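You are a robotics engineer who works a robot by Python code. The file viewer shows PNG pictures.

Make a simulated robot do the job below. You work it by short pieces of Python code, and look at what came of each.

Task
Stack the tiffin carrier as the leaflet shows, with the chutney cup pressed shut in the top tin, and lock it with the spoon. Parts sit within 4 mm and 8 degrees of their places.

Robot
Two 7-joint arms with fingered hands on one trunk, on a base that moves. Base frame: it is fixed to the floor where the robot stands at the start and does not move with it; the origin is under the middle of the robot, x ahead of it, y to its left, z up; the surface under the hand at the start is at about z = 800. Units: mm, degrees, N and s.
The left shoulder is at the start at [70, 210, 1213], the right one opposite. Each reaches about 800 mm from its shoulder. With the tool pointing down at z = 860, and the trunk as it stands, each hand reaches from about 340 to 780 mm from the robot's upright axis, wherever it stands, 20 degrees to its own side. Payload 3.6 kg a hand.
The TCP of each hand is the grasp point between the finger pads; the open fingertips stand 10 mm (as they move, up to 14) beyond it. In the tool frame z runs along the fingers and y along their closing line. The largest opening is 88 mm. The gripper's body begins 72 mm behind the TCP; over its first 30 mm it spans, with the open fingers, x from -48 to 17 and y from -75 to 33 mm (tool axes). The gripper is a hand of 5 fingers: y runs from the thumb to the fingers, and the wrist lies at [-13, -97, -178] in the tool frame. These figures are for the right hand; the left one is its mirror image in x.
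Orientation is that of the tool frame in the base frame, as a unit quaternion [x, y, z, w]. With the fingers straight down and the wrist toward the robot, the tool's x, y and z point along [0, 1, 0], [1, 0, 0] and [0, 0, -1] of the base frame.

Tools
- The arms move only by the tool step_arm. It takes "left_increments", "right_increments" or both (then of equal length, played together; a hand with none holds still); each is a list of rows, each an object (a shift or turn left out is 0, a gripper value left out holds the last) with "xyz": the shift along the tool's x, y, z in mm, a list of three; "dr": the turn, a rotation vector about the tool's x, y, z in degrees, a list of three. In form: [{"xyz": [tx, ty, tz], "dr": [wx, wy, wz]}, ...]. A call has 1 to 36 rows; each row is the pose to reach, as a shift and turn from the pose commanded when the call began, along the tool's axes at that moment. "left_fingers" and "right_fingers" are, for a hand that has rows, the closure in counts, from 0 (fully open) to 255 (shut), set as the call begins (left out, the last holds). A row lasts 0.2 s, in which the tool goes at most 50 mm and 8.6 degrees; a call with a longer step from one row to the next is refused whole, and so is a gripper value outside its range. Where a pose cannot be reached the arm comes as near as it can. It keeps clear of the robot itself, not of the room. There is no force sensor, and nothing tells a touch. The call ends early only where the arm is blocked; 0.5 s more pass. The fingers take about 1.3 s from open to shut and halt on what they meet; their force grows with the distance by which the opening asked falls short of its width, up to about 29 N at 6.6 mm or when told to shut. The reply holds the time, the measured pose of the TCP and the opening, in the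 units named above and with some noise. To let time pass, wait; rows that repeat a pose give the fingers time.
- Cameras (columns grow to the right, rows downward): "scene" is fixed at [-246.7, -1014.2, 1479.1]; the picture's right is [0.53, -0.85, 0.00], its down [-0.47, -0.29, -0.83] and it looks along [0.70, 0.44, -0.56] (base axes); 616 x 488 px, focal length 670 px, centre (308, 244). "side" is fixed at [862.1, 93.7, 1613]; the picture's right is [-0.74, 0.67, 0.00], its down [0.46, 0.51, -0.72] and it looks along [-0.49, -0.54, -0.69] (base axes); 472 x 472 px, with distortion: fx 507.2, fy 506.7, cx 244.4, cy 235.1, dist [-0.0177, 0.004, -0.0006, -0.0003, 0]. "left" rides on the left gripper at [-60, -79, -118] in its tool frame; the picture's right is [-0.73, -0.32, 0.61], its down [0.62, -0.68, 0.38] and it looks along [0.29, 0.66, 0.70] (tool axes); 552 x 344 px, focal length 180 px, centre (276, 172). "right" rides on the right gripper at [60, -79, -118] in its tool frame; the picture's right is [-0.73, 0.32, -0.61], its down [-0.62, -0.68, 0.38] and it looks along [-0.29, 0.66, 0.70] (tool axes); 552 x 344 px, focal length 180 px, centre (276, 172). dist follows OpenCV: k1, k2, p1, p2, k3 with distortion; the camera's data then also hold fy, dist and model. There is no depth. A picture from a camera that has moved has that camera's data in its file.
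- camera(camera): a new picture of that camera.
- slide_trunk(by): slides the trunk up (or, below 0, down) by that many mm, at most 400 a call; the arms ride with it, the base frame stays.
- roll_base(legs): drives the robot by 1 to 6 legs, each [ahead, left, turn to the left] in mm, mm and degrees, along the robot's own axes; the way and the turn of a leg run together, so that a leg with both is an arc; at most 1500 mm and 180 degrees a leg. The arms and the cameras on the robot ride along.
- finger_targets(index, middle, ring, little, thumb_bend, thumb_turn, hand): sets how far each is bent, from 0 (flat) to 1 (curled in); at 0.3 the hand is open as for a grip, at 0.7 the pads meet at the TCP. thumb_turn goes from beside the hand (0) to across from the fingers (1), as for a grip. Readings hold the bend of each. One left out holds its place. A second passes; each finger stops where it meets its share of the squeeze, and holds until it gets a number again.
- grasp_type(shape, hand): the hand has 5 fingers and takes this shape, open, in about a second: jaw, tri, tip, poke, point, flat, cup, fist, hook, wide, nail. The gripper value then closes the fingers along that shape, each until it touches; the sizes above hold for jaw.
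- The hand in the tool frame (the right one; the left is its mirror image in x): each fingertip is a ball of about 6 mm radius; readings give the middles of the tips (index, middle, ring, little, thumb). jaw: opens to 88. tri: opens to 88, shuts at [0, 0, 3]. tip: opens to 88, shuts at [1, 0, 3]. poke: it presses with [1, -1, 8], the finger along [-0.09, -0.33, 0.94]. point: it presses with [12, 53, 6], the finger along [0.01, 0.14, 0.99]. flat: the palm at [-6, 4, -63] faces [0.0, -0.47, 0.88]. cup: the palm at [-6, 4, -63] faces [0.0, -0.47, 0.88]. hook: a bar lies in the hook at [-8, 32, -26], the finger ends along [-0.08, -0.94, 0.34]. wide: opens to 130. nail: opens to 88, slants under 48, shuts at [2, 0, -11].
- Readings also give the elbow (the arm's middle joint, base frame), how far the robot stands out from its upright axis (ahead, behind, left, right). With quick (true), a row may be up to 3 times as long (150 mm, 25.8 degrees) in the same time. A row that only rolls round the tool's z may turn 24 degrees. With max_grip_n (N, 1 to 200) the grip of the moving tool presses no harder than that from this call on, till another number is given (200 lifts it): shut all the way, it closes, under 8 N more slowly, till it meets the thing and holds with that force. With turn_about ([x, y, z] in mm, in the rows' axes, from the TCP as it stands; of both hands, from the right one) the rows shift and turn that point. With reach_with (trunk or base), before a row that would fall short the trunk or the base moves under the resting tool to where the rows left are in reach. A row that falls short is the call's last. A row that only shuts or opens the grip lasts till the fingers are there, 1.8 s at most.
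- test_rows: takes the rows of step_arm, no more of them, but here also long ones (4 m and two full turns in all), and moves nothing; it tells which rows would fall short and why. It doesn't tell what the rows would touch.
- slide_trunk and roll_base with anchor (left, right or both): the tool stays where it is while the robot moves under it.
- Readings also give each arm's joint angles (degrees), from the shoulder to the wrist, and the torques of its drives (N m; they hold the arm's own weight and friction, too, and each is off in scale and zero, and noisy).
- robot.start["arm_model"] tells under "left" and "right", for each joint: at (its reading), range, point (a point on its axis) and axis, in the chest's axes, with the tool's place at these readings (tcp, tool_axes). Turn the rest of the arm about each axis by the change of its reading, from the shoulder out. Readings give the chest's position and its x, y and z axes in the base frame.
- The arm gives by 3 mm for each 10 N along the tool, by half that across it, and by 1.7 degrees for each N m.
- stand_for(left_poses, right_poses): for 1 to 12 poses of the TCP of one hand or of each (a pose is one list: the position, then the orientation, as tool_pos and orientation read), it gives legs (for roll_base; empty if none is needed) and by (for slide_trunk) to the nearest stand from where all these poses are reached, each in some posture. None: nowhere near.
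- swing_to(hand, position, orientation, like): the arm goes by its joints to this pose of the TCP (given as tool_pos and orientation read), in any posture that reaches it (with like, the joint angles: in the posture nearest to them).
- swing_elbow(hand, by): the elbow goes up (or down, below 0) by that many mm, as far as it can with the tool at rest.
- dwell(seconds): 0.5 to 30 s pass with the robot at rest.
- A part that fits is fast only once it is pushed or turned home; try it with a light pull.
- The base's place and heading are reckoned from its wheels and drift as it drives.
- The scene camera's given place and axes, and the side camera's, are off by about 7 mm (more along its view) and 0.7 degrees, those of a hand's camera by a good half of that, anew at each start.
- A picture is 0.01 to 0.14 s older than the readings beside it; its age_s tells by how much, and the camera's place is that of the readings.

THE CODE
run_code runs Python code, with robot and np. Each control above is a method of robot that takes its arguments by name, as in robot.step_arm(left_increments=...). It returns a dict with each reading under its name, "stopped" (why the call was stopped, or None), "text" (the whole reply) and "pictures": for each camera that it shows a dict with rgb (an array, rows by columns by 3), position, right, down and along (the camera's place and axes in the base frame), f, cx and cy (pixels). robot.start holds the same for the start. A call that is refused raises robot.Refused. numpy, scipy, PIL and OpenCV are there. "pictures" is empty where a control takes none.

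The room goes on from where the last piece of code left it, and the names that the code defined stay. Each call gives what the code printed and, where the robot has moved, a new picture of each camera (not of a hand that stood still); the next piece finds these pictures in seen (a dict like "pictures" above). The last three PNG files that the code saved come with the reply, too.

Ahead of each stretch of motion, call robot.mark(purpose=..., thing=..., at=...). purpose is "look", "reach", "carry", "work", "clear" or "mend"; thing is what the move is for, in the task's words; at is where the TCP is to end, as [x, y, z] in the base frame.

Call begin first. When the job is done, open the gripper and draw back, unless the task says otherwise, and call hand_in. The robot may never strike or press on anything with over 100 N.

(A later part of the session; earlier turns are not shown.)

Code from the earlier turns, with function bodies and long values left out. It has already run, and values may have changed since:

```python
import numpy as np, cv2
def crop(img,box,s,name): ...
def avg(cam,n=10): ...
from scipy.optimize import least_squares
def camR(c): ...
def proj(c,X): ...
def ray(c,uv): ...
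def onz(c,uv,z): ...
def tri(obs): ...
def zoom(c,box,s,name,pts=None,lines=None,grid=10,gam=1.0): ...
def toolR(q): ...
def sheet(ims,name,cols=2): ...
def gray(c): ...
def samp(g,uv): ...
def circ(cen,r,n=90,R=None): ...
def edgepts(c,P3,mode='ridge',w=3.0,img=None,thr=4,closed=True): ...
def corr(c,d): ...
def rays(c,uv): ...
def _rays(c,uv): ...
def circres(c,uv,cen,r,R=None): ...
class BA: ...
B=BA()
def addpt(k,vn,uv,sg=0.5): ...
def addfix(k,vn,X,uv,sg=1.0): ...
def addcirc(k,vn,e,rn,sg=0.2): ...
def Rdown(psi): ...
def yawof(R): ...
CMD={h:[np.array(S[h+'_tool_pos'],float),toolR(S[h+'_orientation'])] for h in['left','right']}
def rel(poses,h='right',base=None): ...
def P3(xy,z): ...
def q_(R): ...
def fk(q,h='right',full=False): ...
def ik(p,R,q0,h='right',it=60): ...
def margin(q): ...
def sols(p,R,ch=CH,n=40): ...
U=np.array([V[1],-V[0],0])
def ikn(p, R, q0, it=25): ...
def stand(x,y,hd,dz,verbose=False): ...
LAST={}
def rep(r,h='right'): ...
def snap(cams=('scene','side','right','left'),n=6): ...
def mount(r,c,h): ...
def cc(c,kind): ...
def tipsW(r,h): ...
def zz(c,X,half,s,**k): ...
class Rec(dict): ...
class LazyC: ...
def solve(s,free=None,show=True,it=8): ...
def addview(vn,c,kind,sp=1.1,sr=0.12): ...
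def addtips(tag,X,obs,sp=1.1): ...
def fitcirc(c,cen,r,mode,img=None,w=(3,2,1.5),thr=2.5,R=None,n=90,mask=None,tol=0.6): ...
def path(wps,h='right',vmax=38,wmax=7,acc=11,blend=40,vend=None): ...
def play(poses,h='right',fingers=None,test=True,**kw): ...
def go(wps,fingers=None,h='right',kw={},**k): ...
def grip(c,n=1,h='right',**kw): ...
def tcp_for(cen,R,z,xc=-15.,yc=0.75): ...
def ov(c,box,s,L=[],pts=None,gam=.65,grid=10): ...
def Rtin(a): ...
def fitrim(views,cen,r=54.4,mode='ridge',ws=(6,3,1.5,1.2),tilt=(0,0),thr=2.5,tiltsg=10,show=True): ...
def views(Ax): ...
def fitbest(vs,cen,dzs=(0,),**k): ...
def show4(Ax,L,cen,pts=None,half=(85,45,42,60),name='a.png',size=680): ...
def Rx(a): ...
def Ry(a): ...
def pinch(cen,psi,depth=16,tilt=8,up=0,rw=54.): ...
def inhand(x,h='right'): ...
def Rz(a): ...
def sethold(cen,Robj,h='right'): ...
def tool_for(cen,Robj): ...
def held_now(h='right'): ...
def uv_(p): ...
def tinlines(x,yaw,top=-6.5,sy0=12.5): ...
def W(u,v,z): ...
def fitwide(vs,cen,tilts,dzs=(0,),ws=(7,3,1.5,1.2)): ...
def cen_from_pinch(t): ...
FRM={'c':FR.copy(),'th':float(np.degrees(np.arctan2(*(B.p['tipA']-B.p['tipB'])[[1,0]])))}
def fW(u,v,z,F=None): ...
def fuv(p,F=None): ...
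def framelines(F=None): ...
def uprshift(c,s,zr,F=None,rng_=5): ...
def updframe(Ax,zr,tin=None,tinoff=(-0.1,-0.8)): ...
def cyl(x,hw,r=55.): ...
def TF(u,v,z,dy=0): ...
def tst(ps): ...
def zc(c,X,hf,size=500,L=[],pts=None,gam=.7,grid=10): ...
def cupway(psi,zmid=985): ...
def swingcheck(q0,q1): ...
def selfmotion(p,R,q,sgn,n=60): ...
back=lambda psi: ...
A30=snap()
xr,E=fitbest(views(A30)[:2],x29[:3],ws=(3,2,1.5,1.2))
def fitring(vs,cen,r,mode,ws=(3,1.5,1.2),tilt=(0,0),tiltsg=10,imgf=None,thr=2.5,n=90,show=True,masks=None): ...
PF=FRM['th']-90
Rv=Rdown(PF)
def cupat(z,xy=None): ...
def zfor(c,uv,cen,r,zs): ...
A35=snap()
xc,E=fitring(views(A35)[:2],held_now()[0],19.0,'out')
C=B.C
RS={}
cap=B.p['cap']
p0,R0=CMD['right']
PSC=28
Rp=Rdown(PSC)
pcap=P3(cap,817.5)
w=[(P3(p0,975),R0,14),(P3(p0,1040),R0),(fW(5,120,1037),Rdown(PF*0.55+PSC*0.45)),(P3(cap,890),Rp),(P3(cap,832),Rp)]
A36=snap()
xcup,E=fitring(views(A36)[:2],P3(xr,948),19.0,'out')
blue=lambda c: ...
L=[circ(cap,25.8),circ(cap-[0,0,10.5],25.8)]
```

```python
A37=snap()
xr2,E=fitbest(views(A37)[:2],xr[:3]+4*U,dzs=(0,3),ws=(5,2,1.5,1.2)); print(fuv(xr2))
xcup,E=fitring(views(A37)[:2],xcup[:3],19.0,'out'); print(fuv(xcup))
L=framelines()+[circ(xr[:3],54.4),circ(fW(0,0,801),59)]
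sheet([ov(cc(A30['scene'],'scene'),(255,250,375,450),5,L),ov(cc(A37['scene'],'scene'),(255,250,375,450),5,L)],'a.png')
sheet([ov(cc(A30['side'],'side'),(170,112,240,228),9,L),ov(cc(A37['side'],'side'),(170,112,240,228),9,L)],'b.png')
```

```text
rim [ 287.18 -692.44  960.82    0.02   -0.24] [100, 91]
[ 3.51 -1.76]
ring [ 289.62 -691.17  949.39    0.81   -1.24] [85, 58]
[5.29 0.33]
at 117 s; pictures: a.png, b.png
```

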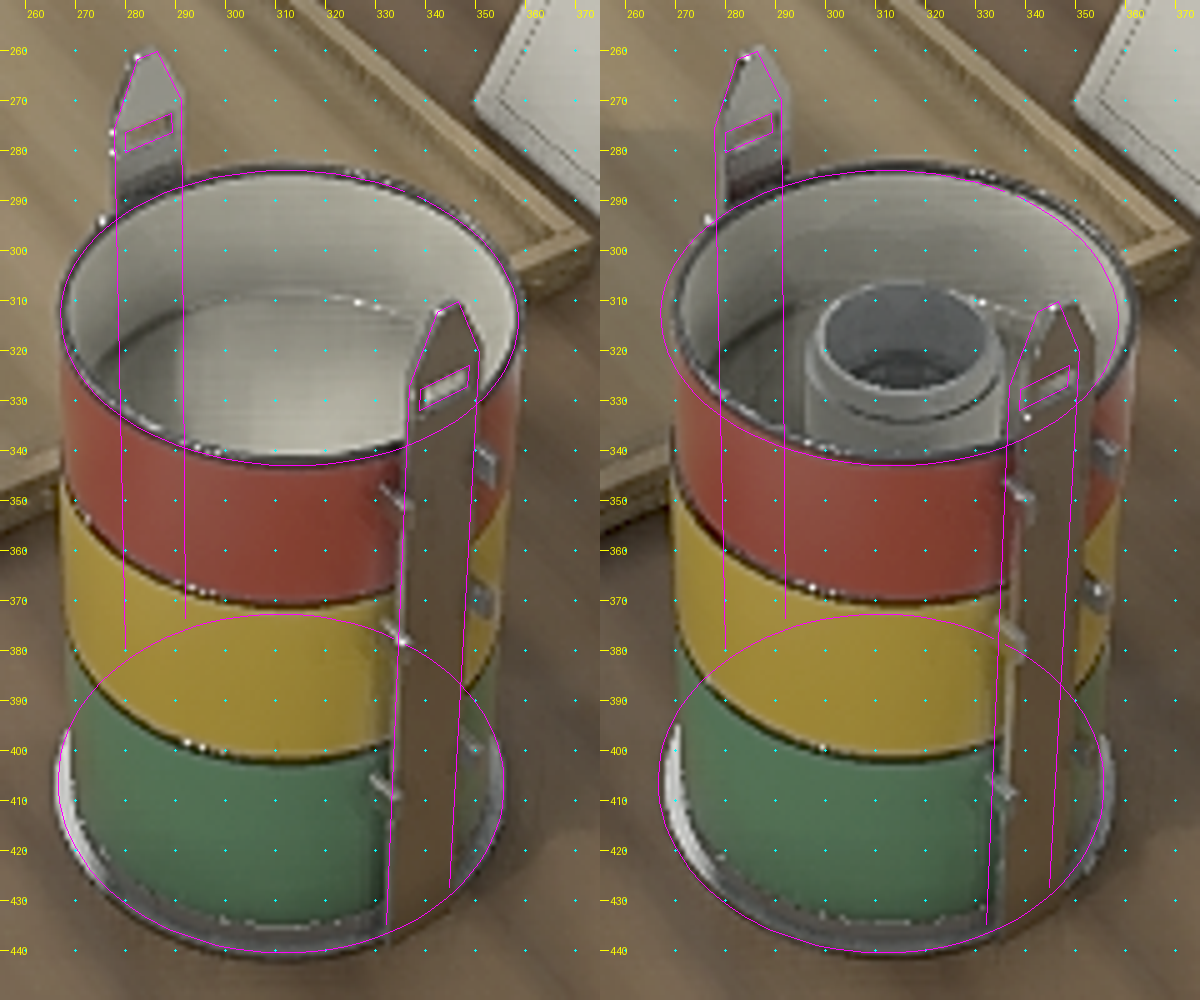

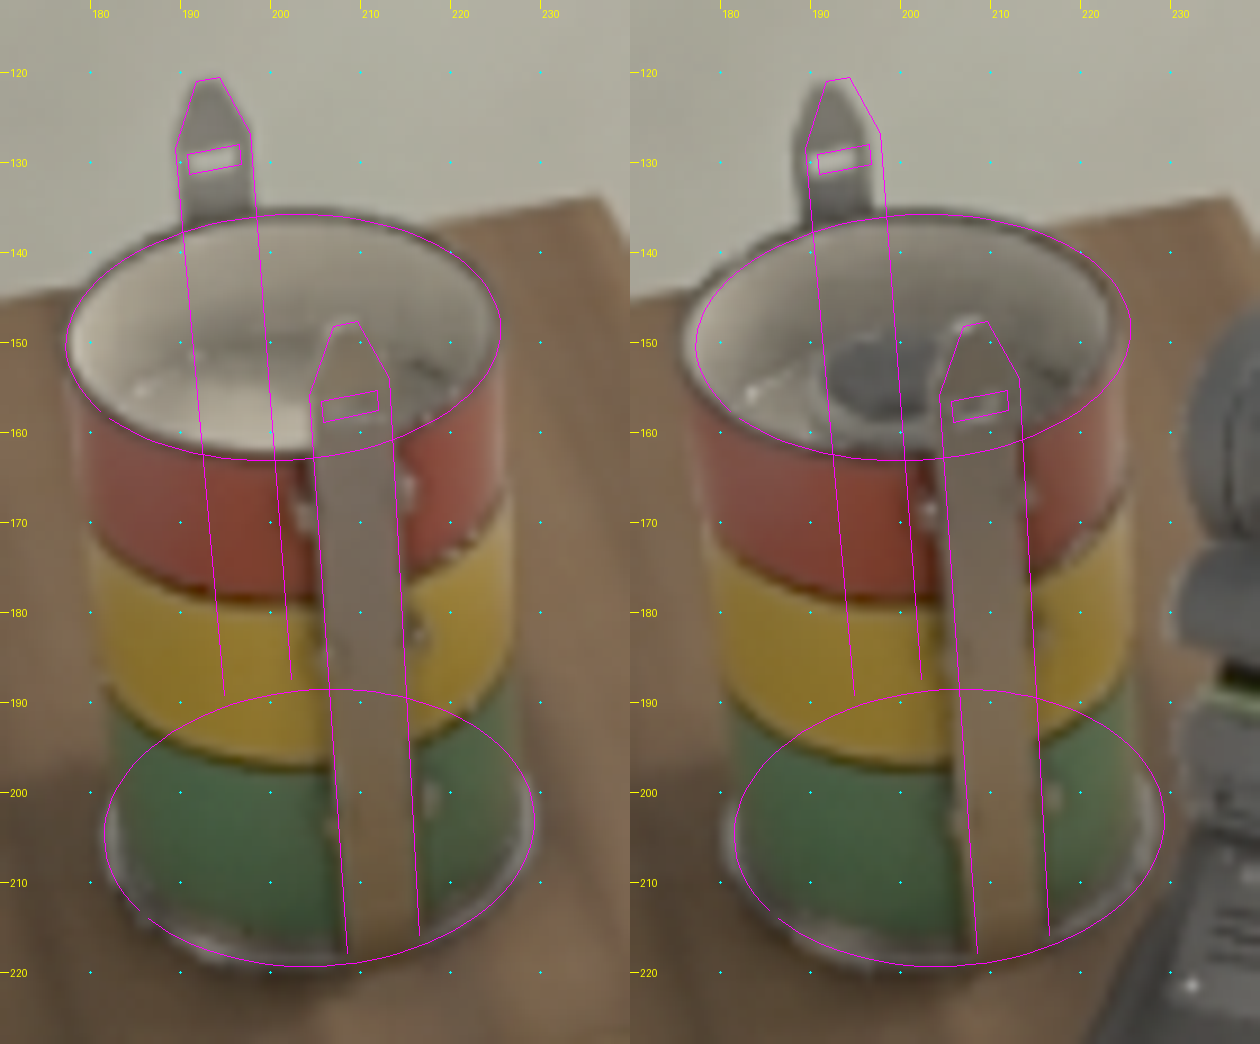

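```python
updframe(A37,{('scene',-1):(870,960),('side',1):(870,960)},xr2,tinoff=(0.5,-0.5)); xr=xr2; print('tin',fuv(xr),'cup',fuv(xcup))
pcap=P3(cap,817.0)
r=go([(pcap,Rp)],vmax=6,acc=3)
r=grip(255,1,max_grip_n=25)
A38=snap()
show4(A38,[circ(cap,25.3),circ(cap-[0,0,10.5],25.3)],cap,tipsW(LAST,'right'),half=(70,35,30,45))
```

```text
frame moved [ 2.42 -0.94] 0.65 res [ 0.2 -0.4 -0.7  0.9]
{'c': array([ 286.47542064, -691.27607242]), 'th': 68.83930208118792}
tin [ 1.08 -0.83] cup [2.89 1.23]
t 118.5 stop None pos [358.8, -467.2, 817.7] yaw 27.64 z [-0.001  0.003 -1.   ] gap 65.5 q [-27.2, 47.6, 4.8, 101.1, 66.8, -40.8, -34.1]
  rows 5 cmd [ 358.5 -467.6  817. ] err [0.3 0.4 0.7] bend [0.41, 0.42, 0.95, 0.96, 0.4, 0.99] tips [[6.3, 37.6, 3.9], [-7.3, 36.8, 3.3], [-21.0, -6.0, -47.4], [-29.9, -7.3, -52.3], [-0.1, -37.9, 3.1]] tq [1.84, 7.38, 3.63, 3.1, 0.16, 0.29, -0.05]
t 119.3 stop None pos [358.7, -467.0, 817.6] yaw 27.64 z [-0.001  0.003 -1.   ] gap 47.8 q [-27.2, 47.5, 4.7, 101.1, 66.8, -40.7, -34.2]
  rows 1 cmd [ 358.5 -467.6  817. ] err [0.2 0.6 0.6] bend [0.49, 0.49, 0.95, 0.96, 0.48, 1.0] tips [[7.7, 29.7, 2.3], [-7.6, 29.8, 3.1], [-21.0, -6.0, -47.4], [-29.9, -7.3, -52.3], [-0.3, -30.9, 2.5]] tq [1.45, 8.0, 3.48, 2.87, 0.12, 0.06, -0.05]
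at 119 s; pictures: scene, right, side, a.png
```

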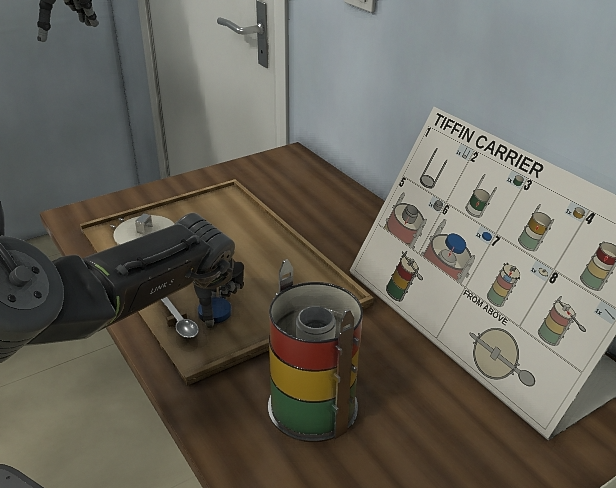

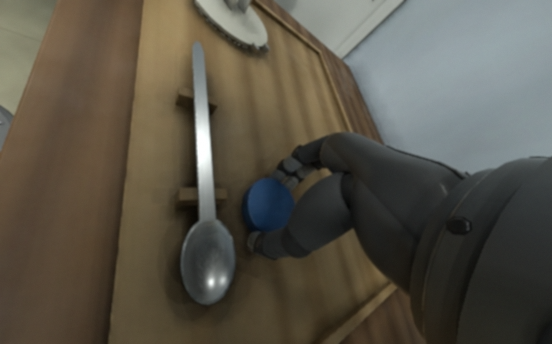

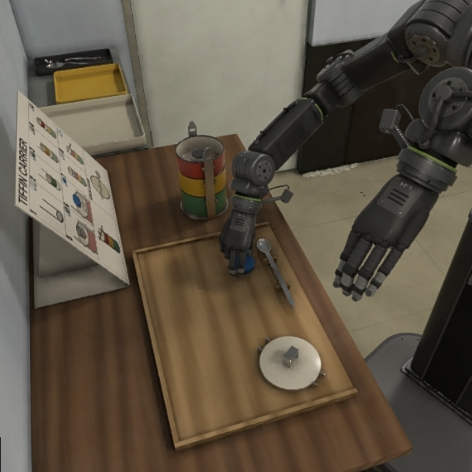

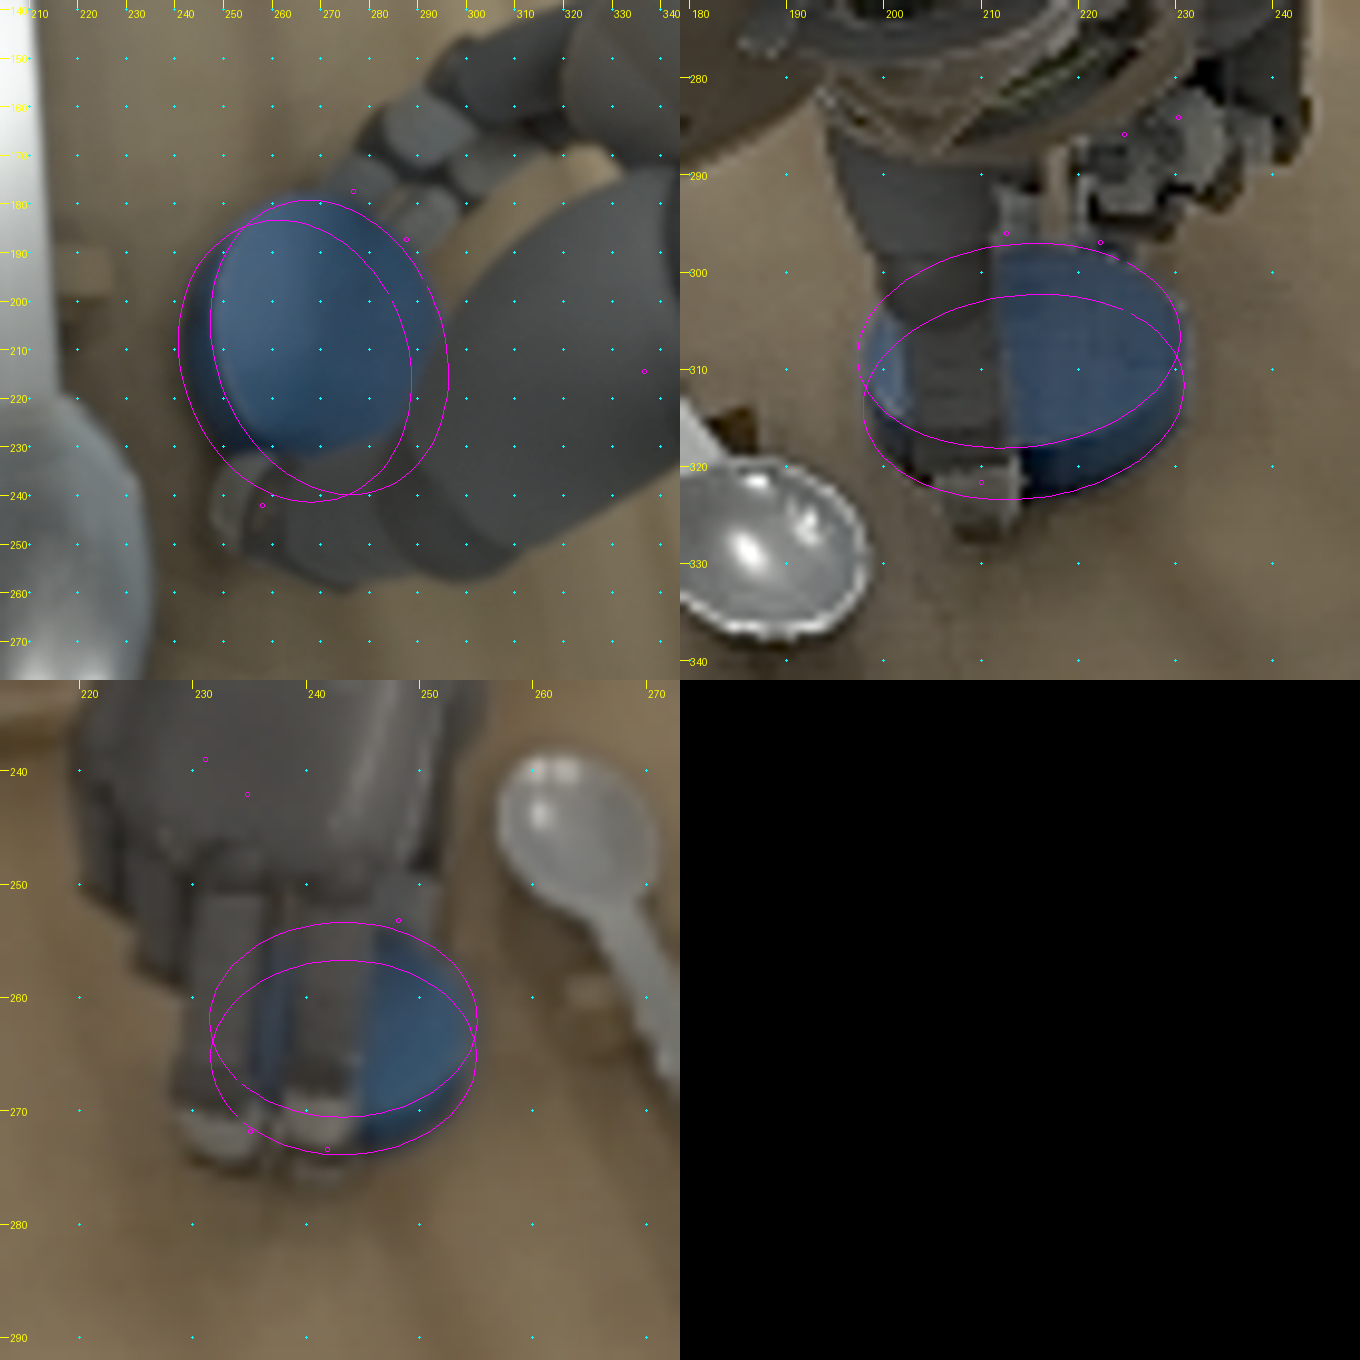

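```python
PF=FRM['th']-90; Rv=Rdown(PF)
robot.mark(purpose='carry',thing='cup cap',at=P3(xcup,952).round(1).tolist())
wps=[(P3(cap,895),Rp),(fW(3,135,1040),Rdown(PF*0.55+PSC*0.45)),(P3(xcup,1036),Rv),(P3(xcup,976),Rv,14)]
ps=path(wps,vmax=36,acc=9,blend=45)
print([np.r_[fuv(p),p[2]].round().tolist() for p,R in ps])
t=tst(ps+[(P3(xcup,940),Rv)]); print(t)
if t.startswith('every'):
    r=play(ps)
    A39=snap(n=10); p=CMD['right'][0]
    show4(A39,[circ(p+[0,0,-0.3],25.3),circ(p-[0,0,10.8],25.3),circ(xcup[:3],21.5)],p-[0,0,12],None,half=(60,36,24,45))
    show4(A39,[],p-[0,0,12],None,half=(60,36,24,45),name='b.png')
```

```text
[[-14.0, 235.0, 821.0], [-14.0, 235.0, 835.0], [-14.0, 235.0, 857.0], [-13.0, 231.0, 888.0], [-11.0, 217.0, 921.0], [-7.0, 196.0, 951.0], [-4.0, 176.0, 980.0], [-1.0, 156.0, 1009.0], [2.0, 128.0, 1031.0], [3.0, 93.0, 1039.0], [3.0, 57.0, 1038.0], [3.0, 24.0, 1036.0], [3.0, 4.0, 1023.0], [3.0, 1.0, 1007.0], [3.0, 1.0, 993.0], [3.0, 1.0, 980.0], [3.0, 1.0, 976.0]]
every row is in reach
t 123.3 stop None pos [289.2, -691.5, 975.1] yaw -20.94 z [-0.001 -0.003 -1.   ] gap 37.1 q [-44.7, 43.5, 54.6, 104.6, 61.3, -60.0, -3.0]
  rows 17 cmd [ 289.6 -691.2  976. ] err [-0.4 -0.3 -0.9] bend [0.5, 0.5, 1.0, 1.0, 0.55, 1.0] tips [[7.8, 26.7, 3.6], [-7.2, 27.6, 2.4], [-21.3, -3.8, -55.0], [-31.0, -5.6, -58.9], [1.1, -27.3, 3.0]] tq [-1.15, 8.08, 5.17, 3.41, 0.01, 0.59, 0.01]
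at 123 s; pictures: scene, right, side, a.png, b.png
```

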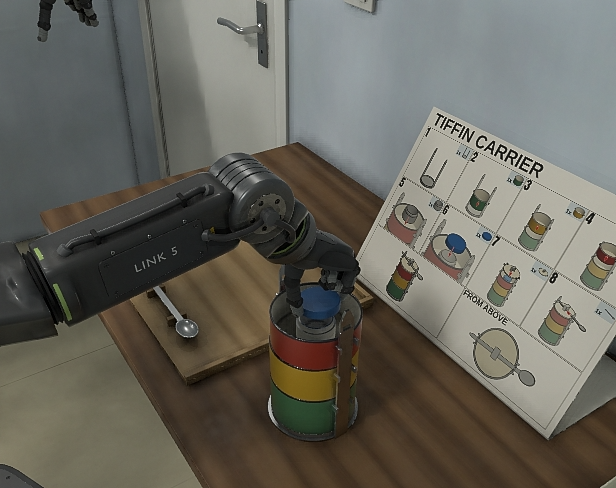

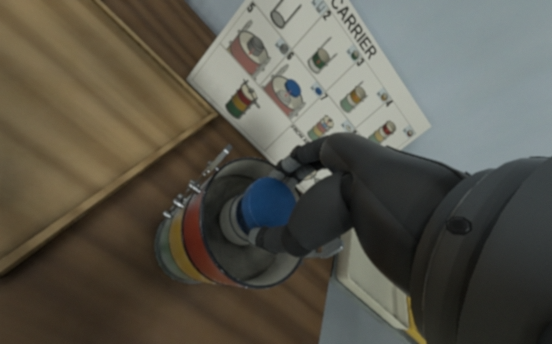

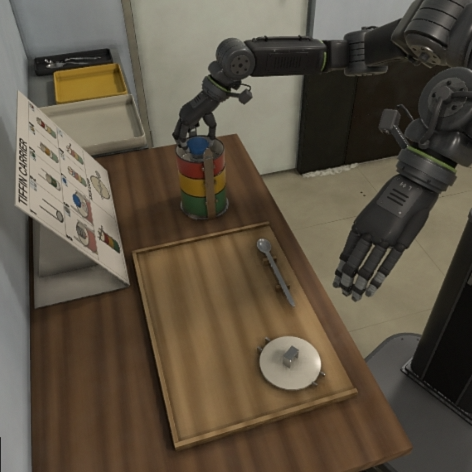

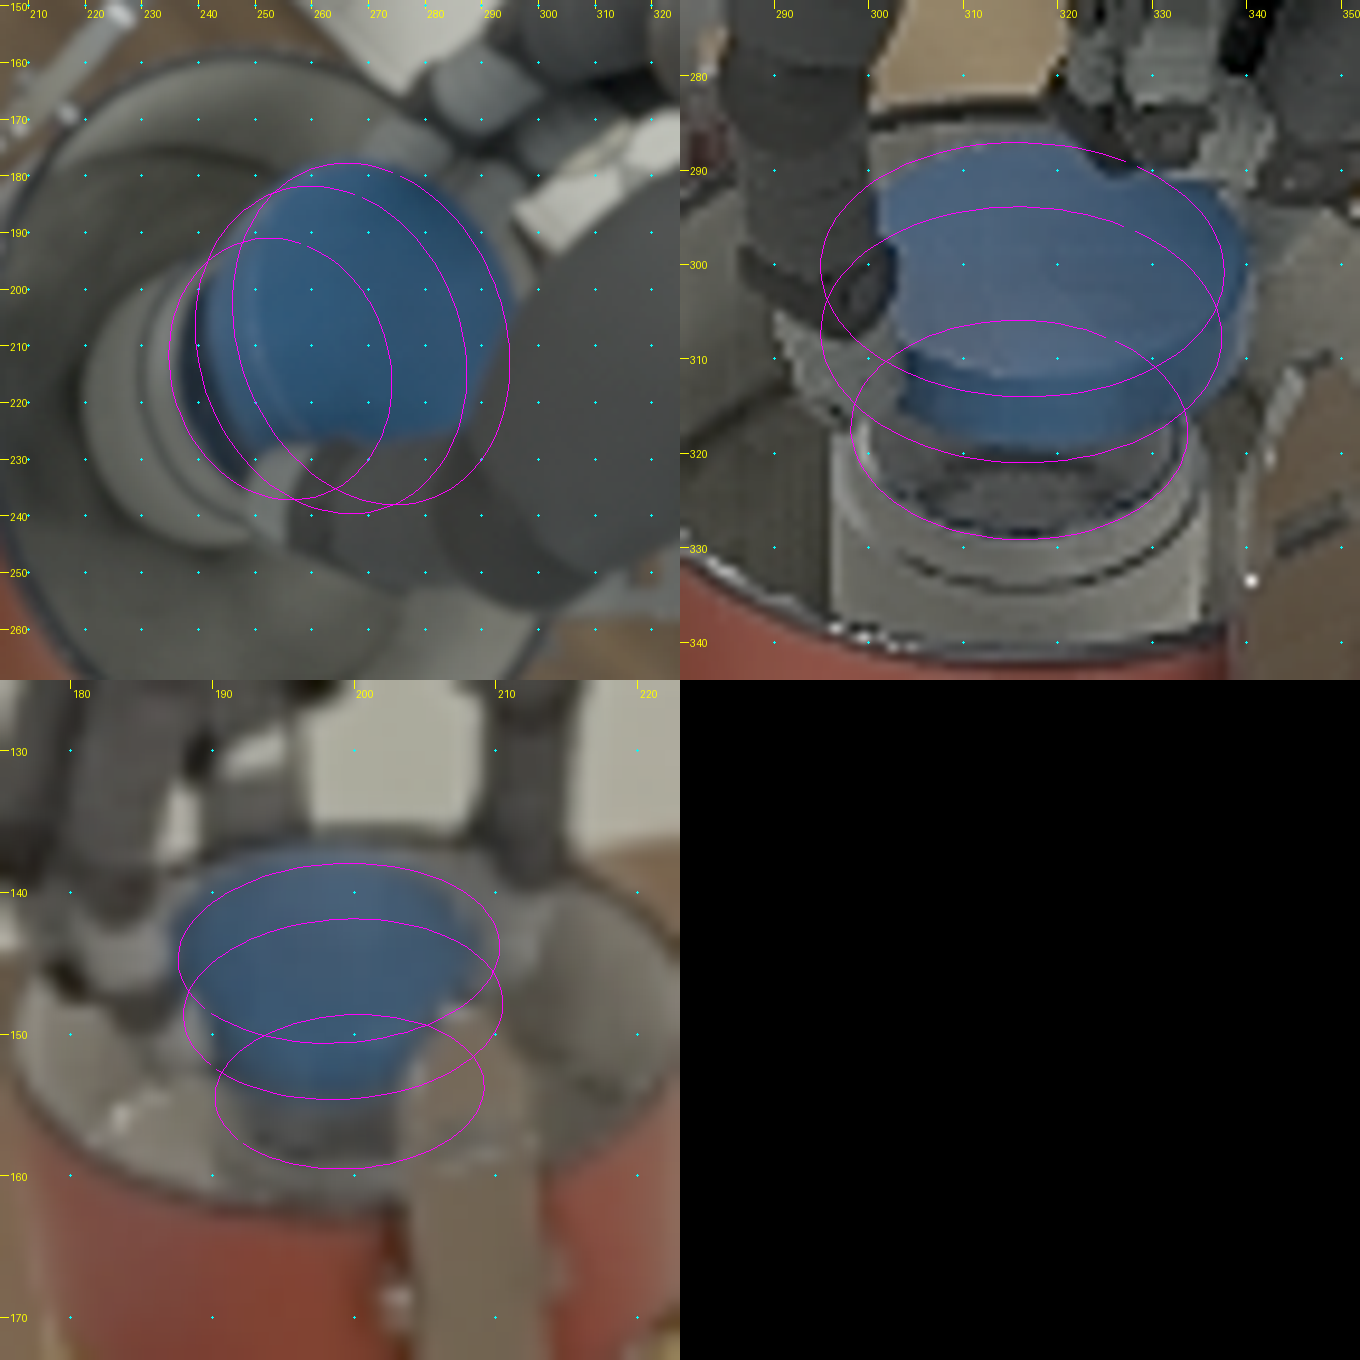

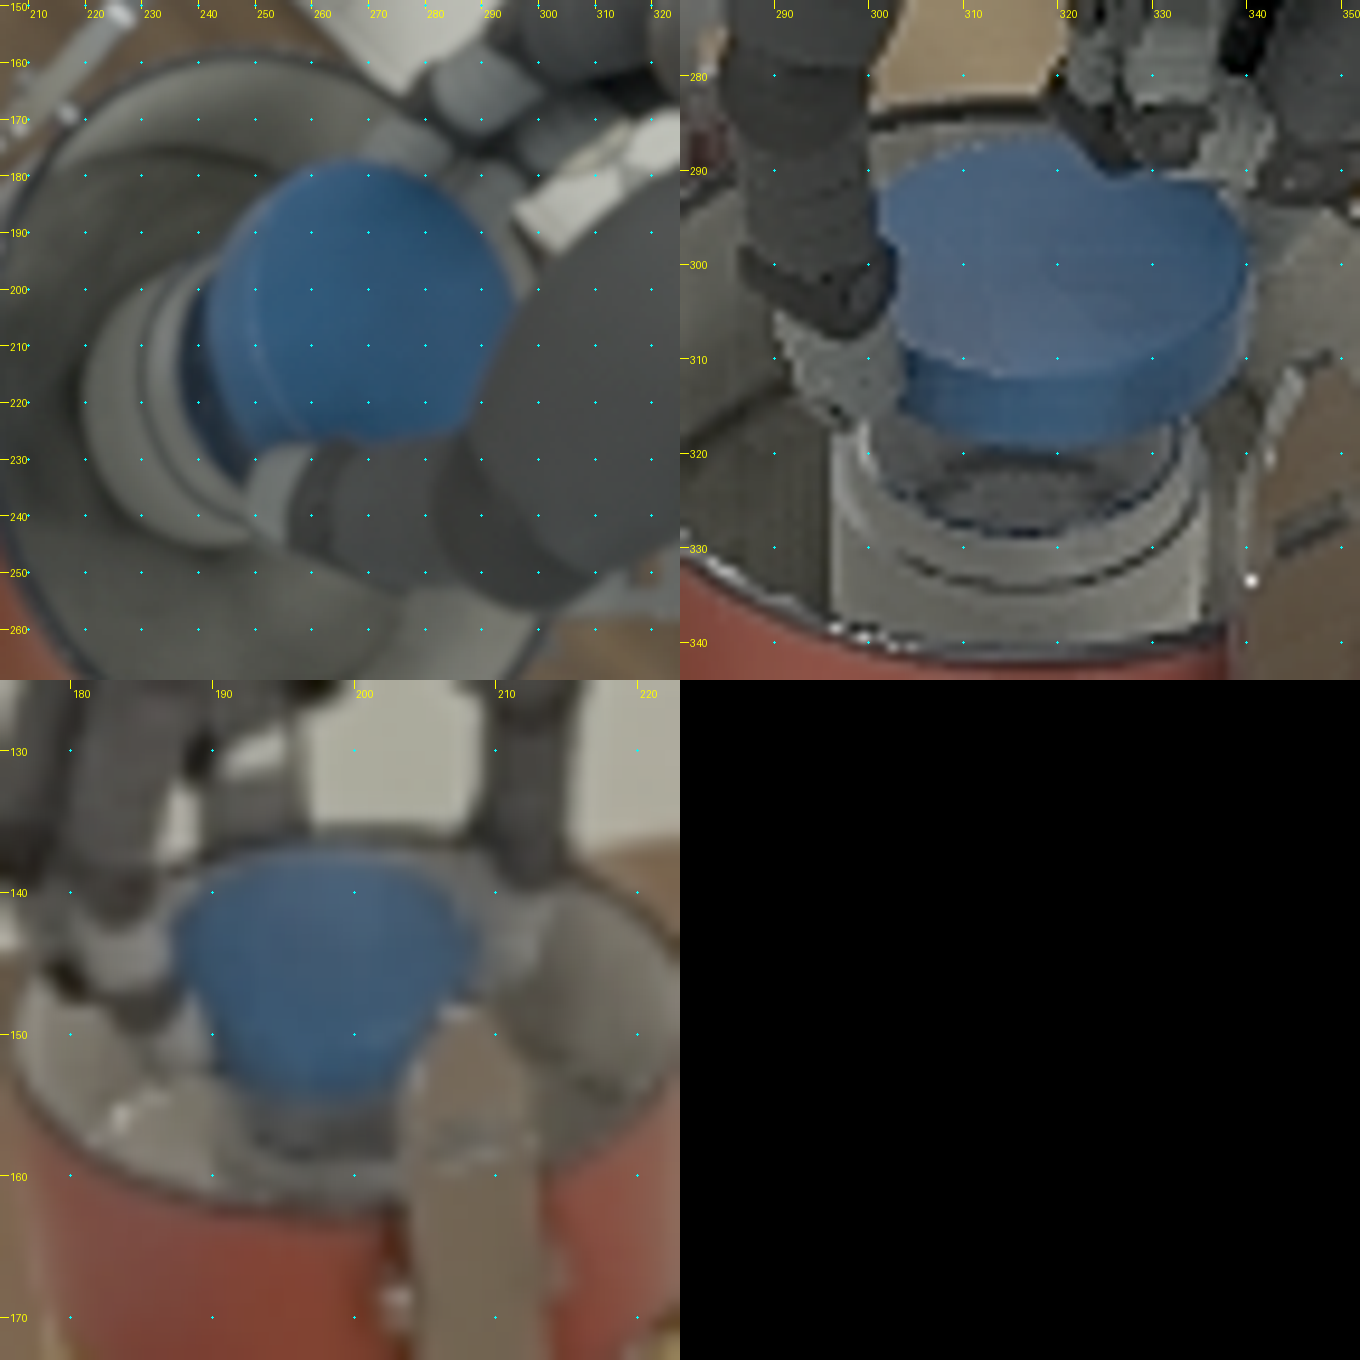

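```python
sc,sd,rh=[cc(A39[k],k) for k in['scene','side','right']]
top={0:[(316,286.3),(308,287.8),(302,292),(340,298),(337,292.5),(305,309),(311,311.3),(318,311.8),(326,310.7),(333,307.5),(338,303)],
     1:[(198,136.8),(191,138.7),(205,138.5),(186.8,143.5),(208.7,144)],2:[(268,177),(280,179.5),(290,188),(296,200),(250,200),(251,212),(256,222)]}
bot={0:[(305,316.5),(311,318.8),(318,319.5),(326,318.3),(333,315.5),(338,310.5)],1:[(197,154.7),(192,153)],2:[(241.5,205),(244,220),(249,229),(245,192)]}
# hand view anchored on the red rim and the cup
xcup,E=fitring([sc,sd],xcup[:3],19.0,'out',ws=(1.5,1.2),tiltsg=0.05); print('cup',fuv(xcup))
er=edgepts(rh,circ(xr[:3],54.4,120),'ridge',w=3,thr=2.5)
cupbead={0:[(304,330.5),(309,333.5),(316,334.7),(323,333.5),(329,330.5),(334,324)],2:[(230.3,212),(232,224),(237,234),(245,241),(232.5,203)]}
def F(x):
    cams=[sc,sd,corr(rh,x[7:13])]; R=Rtin(x[3:5]); o=[]
    for i in range(3):
        o+=[circres(cams[i],np.array(top[i],float),x[:3],x[5],R)/0.4,circres(cams[i],np.array(bot[i],float),x[:3]-x[6]*R[:,2],x[5],R)/0.4]
    cupc=x[13:16]
    o+=[circres(cams[2],er,xr[:3],54.4)/1.0,x[7:13]/np.array([1.1]*3+[.12]*3),[(x[5]-25.4)/0.5,(x[6]-10.3)/0.7]]
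    o+=[circres(cams[i],np.array(cupbead[i],float),cupc-[0,0,x[16]],x[17])/0.35 for i in(0,2)]+[circres(cams[i],E[i],cupc,19.)/0.8 for i in(0,1)]+[[(x[16]-5.5)/1.5,(x[17]-23)/1]]
    return np.concatenate([np.ravel(a) for a in o])
f=least_squares(F,np.r_[CMD['right'][0]+3*U,0,0,25.4,10.3,np.zeros(6),xcup[:3],5.5,23],loss='soft_l1'); x=f.x; print(x.round(2))
xcap=x[:5].copy(); RCAP,HCAP=x[5],x[6]; cupc=x[13:16].copy()
print('cap top',fuv(xcap),'cap bottom',fuv(xcap[:3]-HCAP*Rtin(xcap[3:])[:,2]),'cup',fuv(cupc),'tin',fuv(xr)); inhand(xcap)
```

```text
ring [ 289.15 -691.72  947.76   -0.      0.  ] [50, 37]
cup [2.66 0.55]
[ 291.64 -692.11  977.25   -2.16    1.29   25.26   11.49   -1.05   -0.59    1.     -0.05   -0.03   -0.    289.22 -691.38  947.72    3.88   23.94]
cap top [5.12 1.08] cap bottom [5.03 0.59] cup [2.59 0.89] tin [ 1.08 -0.83]
tin centre in tool [-0.1  2.2 -1.3] tilt about tool x,y [ 0.4 -2.5  0. ]
at 123 s; pictures: none, as the robot has not moved
```

```python
sethold(xcap[:3],Rtin(xcap[3:]*0.85))
def capat(z,xy=None): return tool_for(P3(cupc[:2] if xy is None else xy,z),np.eye(3))
r=go([capat(967)+(6,),capat(954)+(4,)],acc=3,blend=3)
A40=snap(n=10)
def capL(x,cup=None): 
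    R=Rtin(x[3:]); return [circ(x[:3],RCAP,90,R),circ(x[:3]-HCAP*R[:,2],RCAP,90,R)]
xe=np.r_[held_now()[0],0,0]
show4(A40,capL(xe),xe[:3]-[0,0,8],None,half=(60,36,24,45))
show4(A40,[],xe[:3]-[0,0,8],None,half=(60,36,24,45),name='b.png')
```

```text
t 125.0 stop None pos [286.1, -691.0, 954.4] yaw -21.04 z [ 0.019  0.032 -0.999] gap 37.6 q [-43.4, 41.8, 52.4, 101.7, 63.1, -57.0, -6.0]
  rows 7 cmd [ 287.2 -690.4  952.7] err [-1.1 -0.6  1.7] bend [0.51, 0.51, 1.0, 1.0, 0.55, 0.99] tips [[6.5, 26.9, 3.6], [-7.3, 26.9, 3.3], [-21.3, -3.8, -55.0], [-31.0, -5.6, -58.9], [2.7, -28.1, 3.4]] tq [-1.52, 7.16, 4.06, 2.87, -0.07, 0.2, 0.0]
at 125 s; pictures: scene, right, side, a.png, b.png
```

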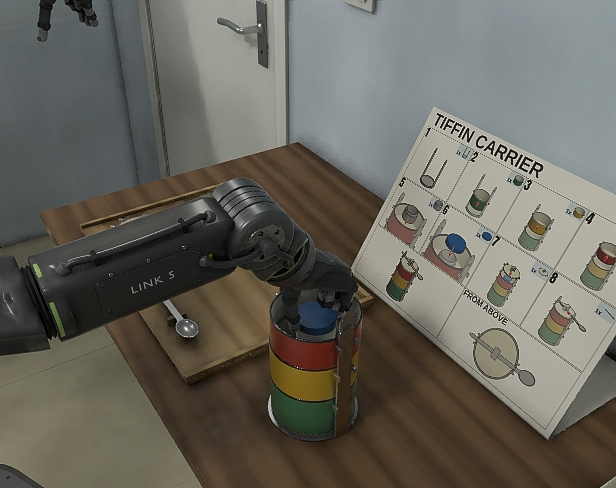

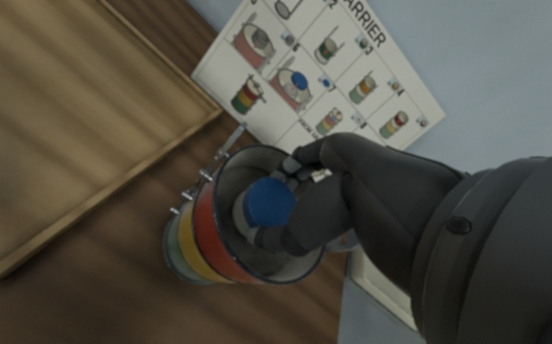

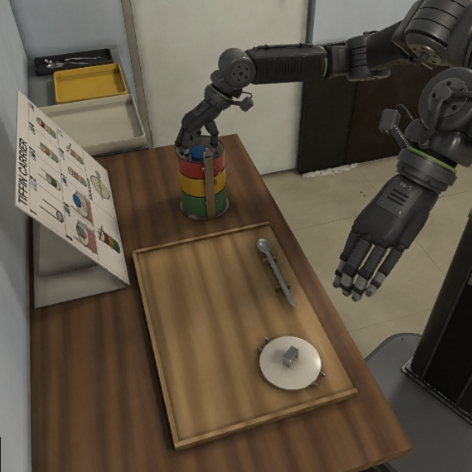

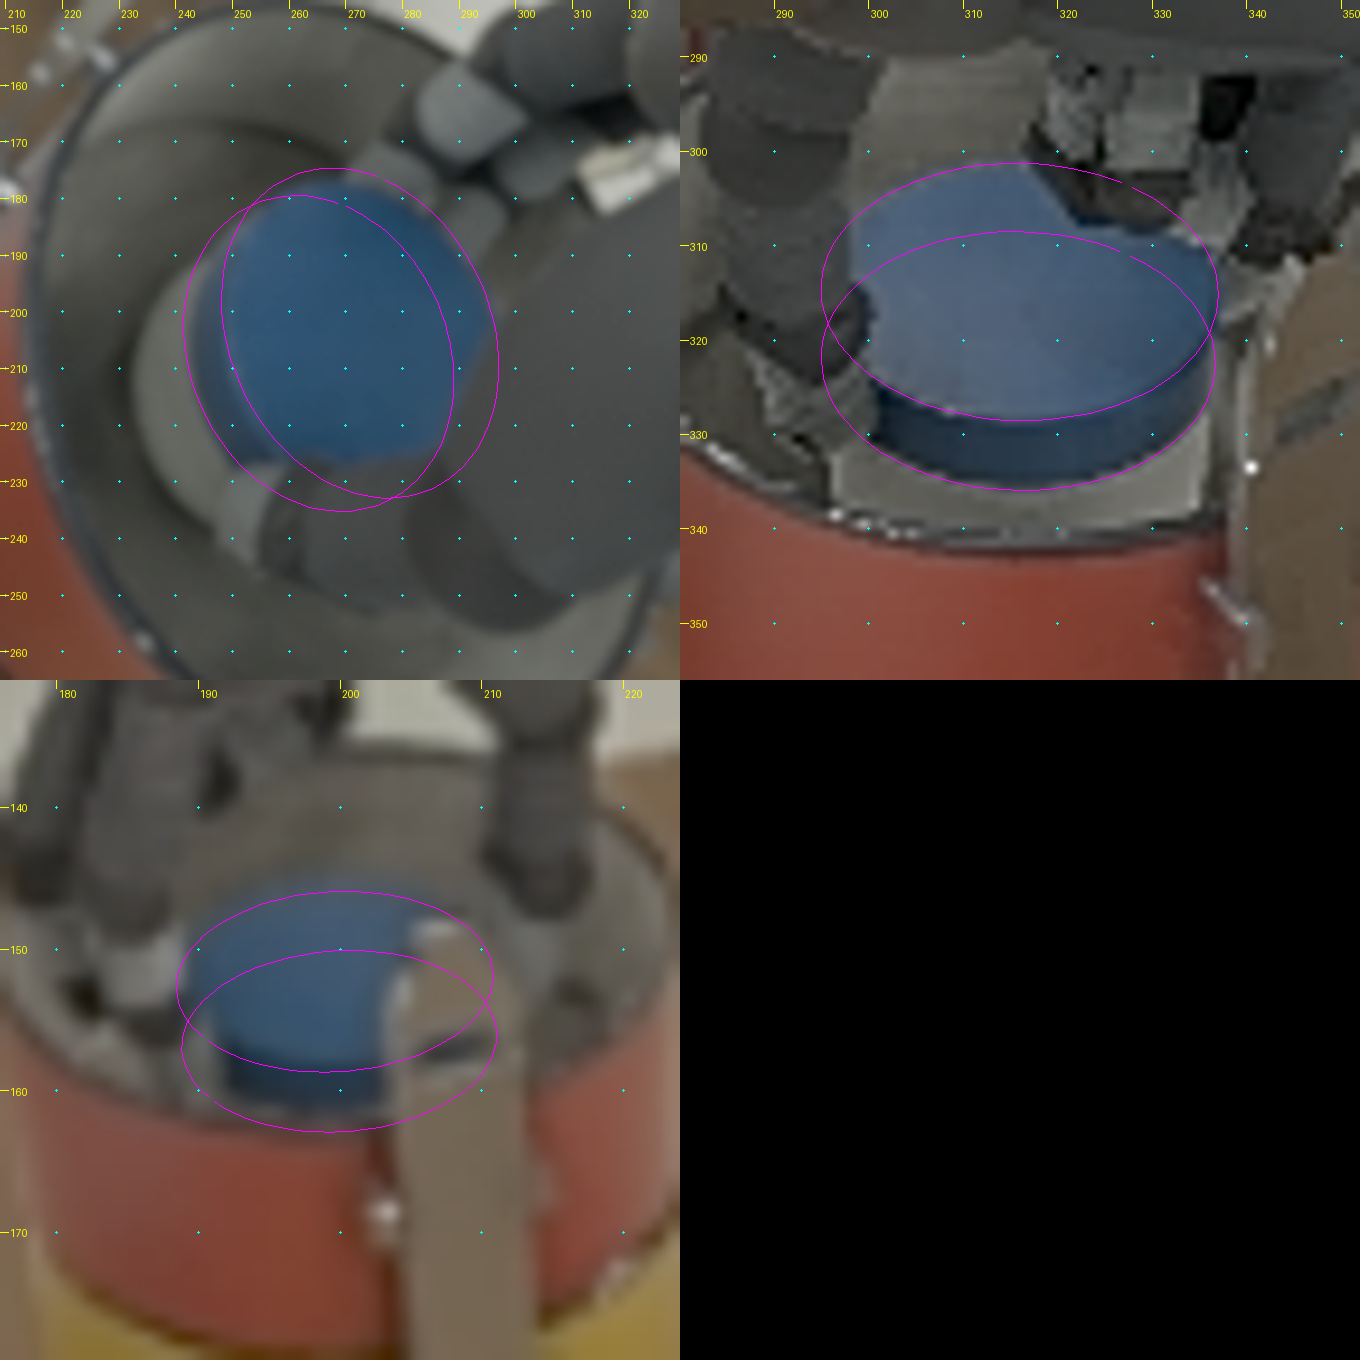

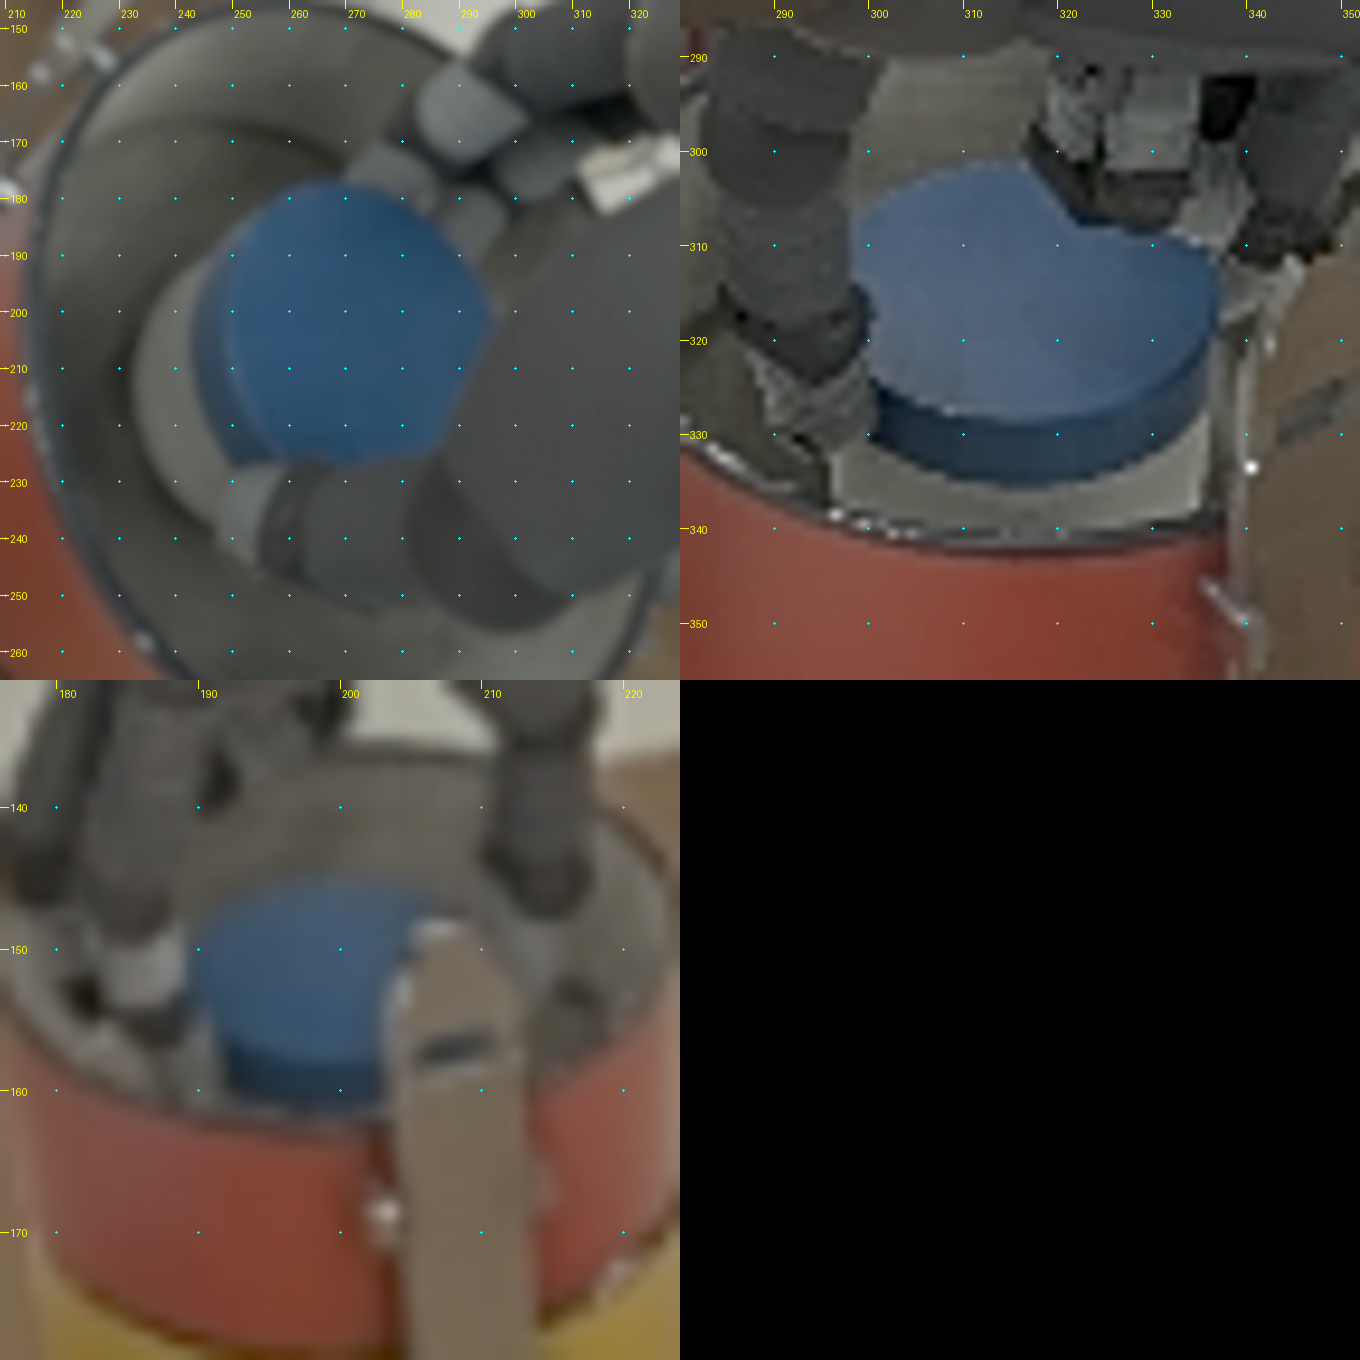

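```python
robot.mark(purpose='work',thing='cup cap',at=(CMD['right'][0]-[0,0,5]).round(1).tolist())
def capedges(Ax):
    c=cc(Ax['scene'],'scene'); im=c['f32']; o={}
    u=int(round(proj(c,held_now()[0])[0][0])); col=im[296:345,u-2:u+2].mean(1)
    b=col[:,2]-col[:,0]; g=col.mean(1)
    print('blue',np.round(b).astype(int).tolist()); print('grey',np.round(g).astype(int).tolist())
capedges(A40)
r=go([(CMD['right'][0]-[0,0,7],CMD['right'][1])],vmax=2,acc=2)
A41=snap(n=10); capedges(A41)
show4(A41,capL(xe),xe[:3]-[0,0,8],None,half=(60,36,24,45))
```

```text
blue [-5, -4, -4, -2, 4, 17, 30, 38, 41, 41, 41, 41, 41, 40, 39, 39, 39, 39, 38, 38, 37, 36, 36, 37, 37, 37, 37, 37, 37, 37, 36, 34, 29, 25, 23, 23, 23, 22, 18, 10, 0, -5, -5, -2, 1, -1, -17, -43, -63]
grey [44, 37, 35, 33, 35, 49, 52, 55, 53, 54, 54, 54, 55, 56, 56, 57, 58, 59, 60, 59, 58, 58, 60, 59, 61, 61, 61, 61, 61, 59, 60, 60, 46, 24, 27, 27, 27, 27, 23, 32, 62, 57, 47, 49, 52, 50, 20, 43, 53]
t 126.3 stop None pos [286.9, -690.0, 951.2] yaw -21.2 z [ 0.022  0.027 -0.999] gap 37.4 q [-42.9, 41.8, 51.7, 101.0, 62.9, -56.5, -6.3]
  rows 5 cmd [ 287.2 -690.4  945.7] err [-0.3  0.4  5.5] bend [0.51, 0.51, 1.0, 1.0, 0.55, 1.0] tips [[6.5, 26.9, 3.6], [-7.3, 26.9, 3.3], [-21.3, -3.8, -55.0], [-31.0, -5.6, -58.9], [0.9, -27.4, 1.7]] tq [-2.65, 5.69, 0.94, 0.29, -0.21, -0.51, -0.2]
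blue [-5, -4, -4, -4, -1, 7, 21, 32, 37, 39, 39, 40, 40, 39, 38, 37, 37, 37, 37, 36, 35, 35, 35, 36, 36, 36, 37, 37, 38, 38, 37, 36, 33, 28, 24, 22, 22, 22, 20, 14, 3, -3, -5, -3, 1, -1, -15, -39, -61]
grey [44, 42, 36, 35, 32, 34, 44, 51, 54, 53, 52, 53, 54, 55, 55, 55, 56, 57, 58, 57, 57, 56, 57, 59, 58, 59, 60, 60, 60, 60, 59, 59, 59, 28, 25, 27, 27, 27, 26, 20, 60, 61, 50, 50, 46, 50, 21, 39, 54]
at 126 s; pictures: scene, side, a.png
```

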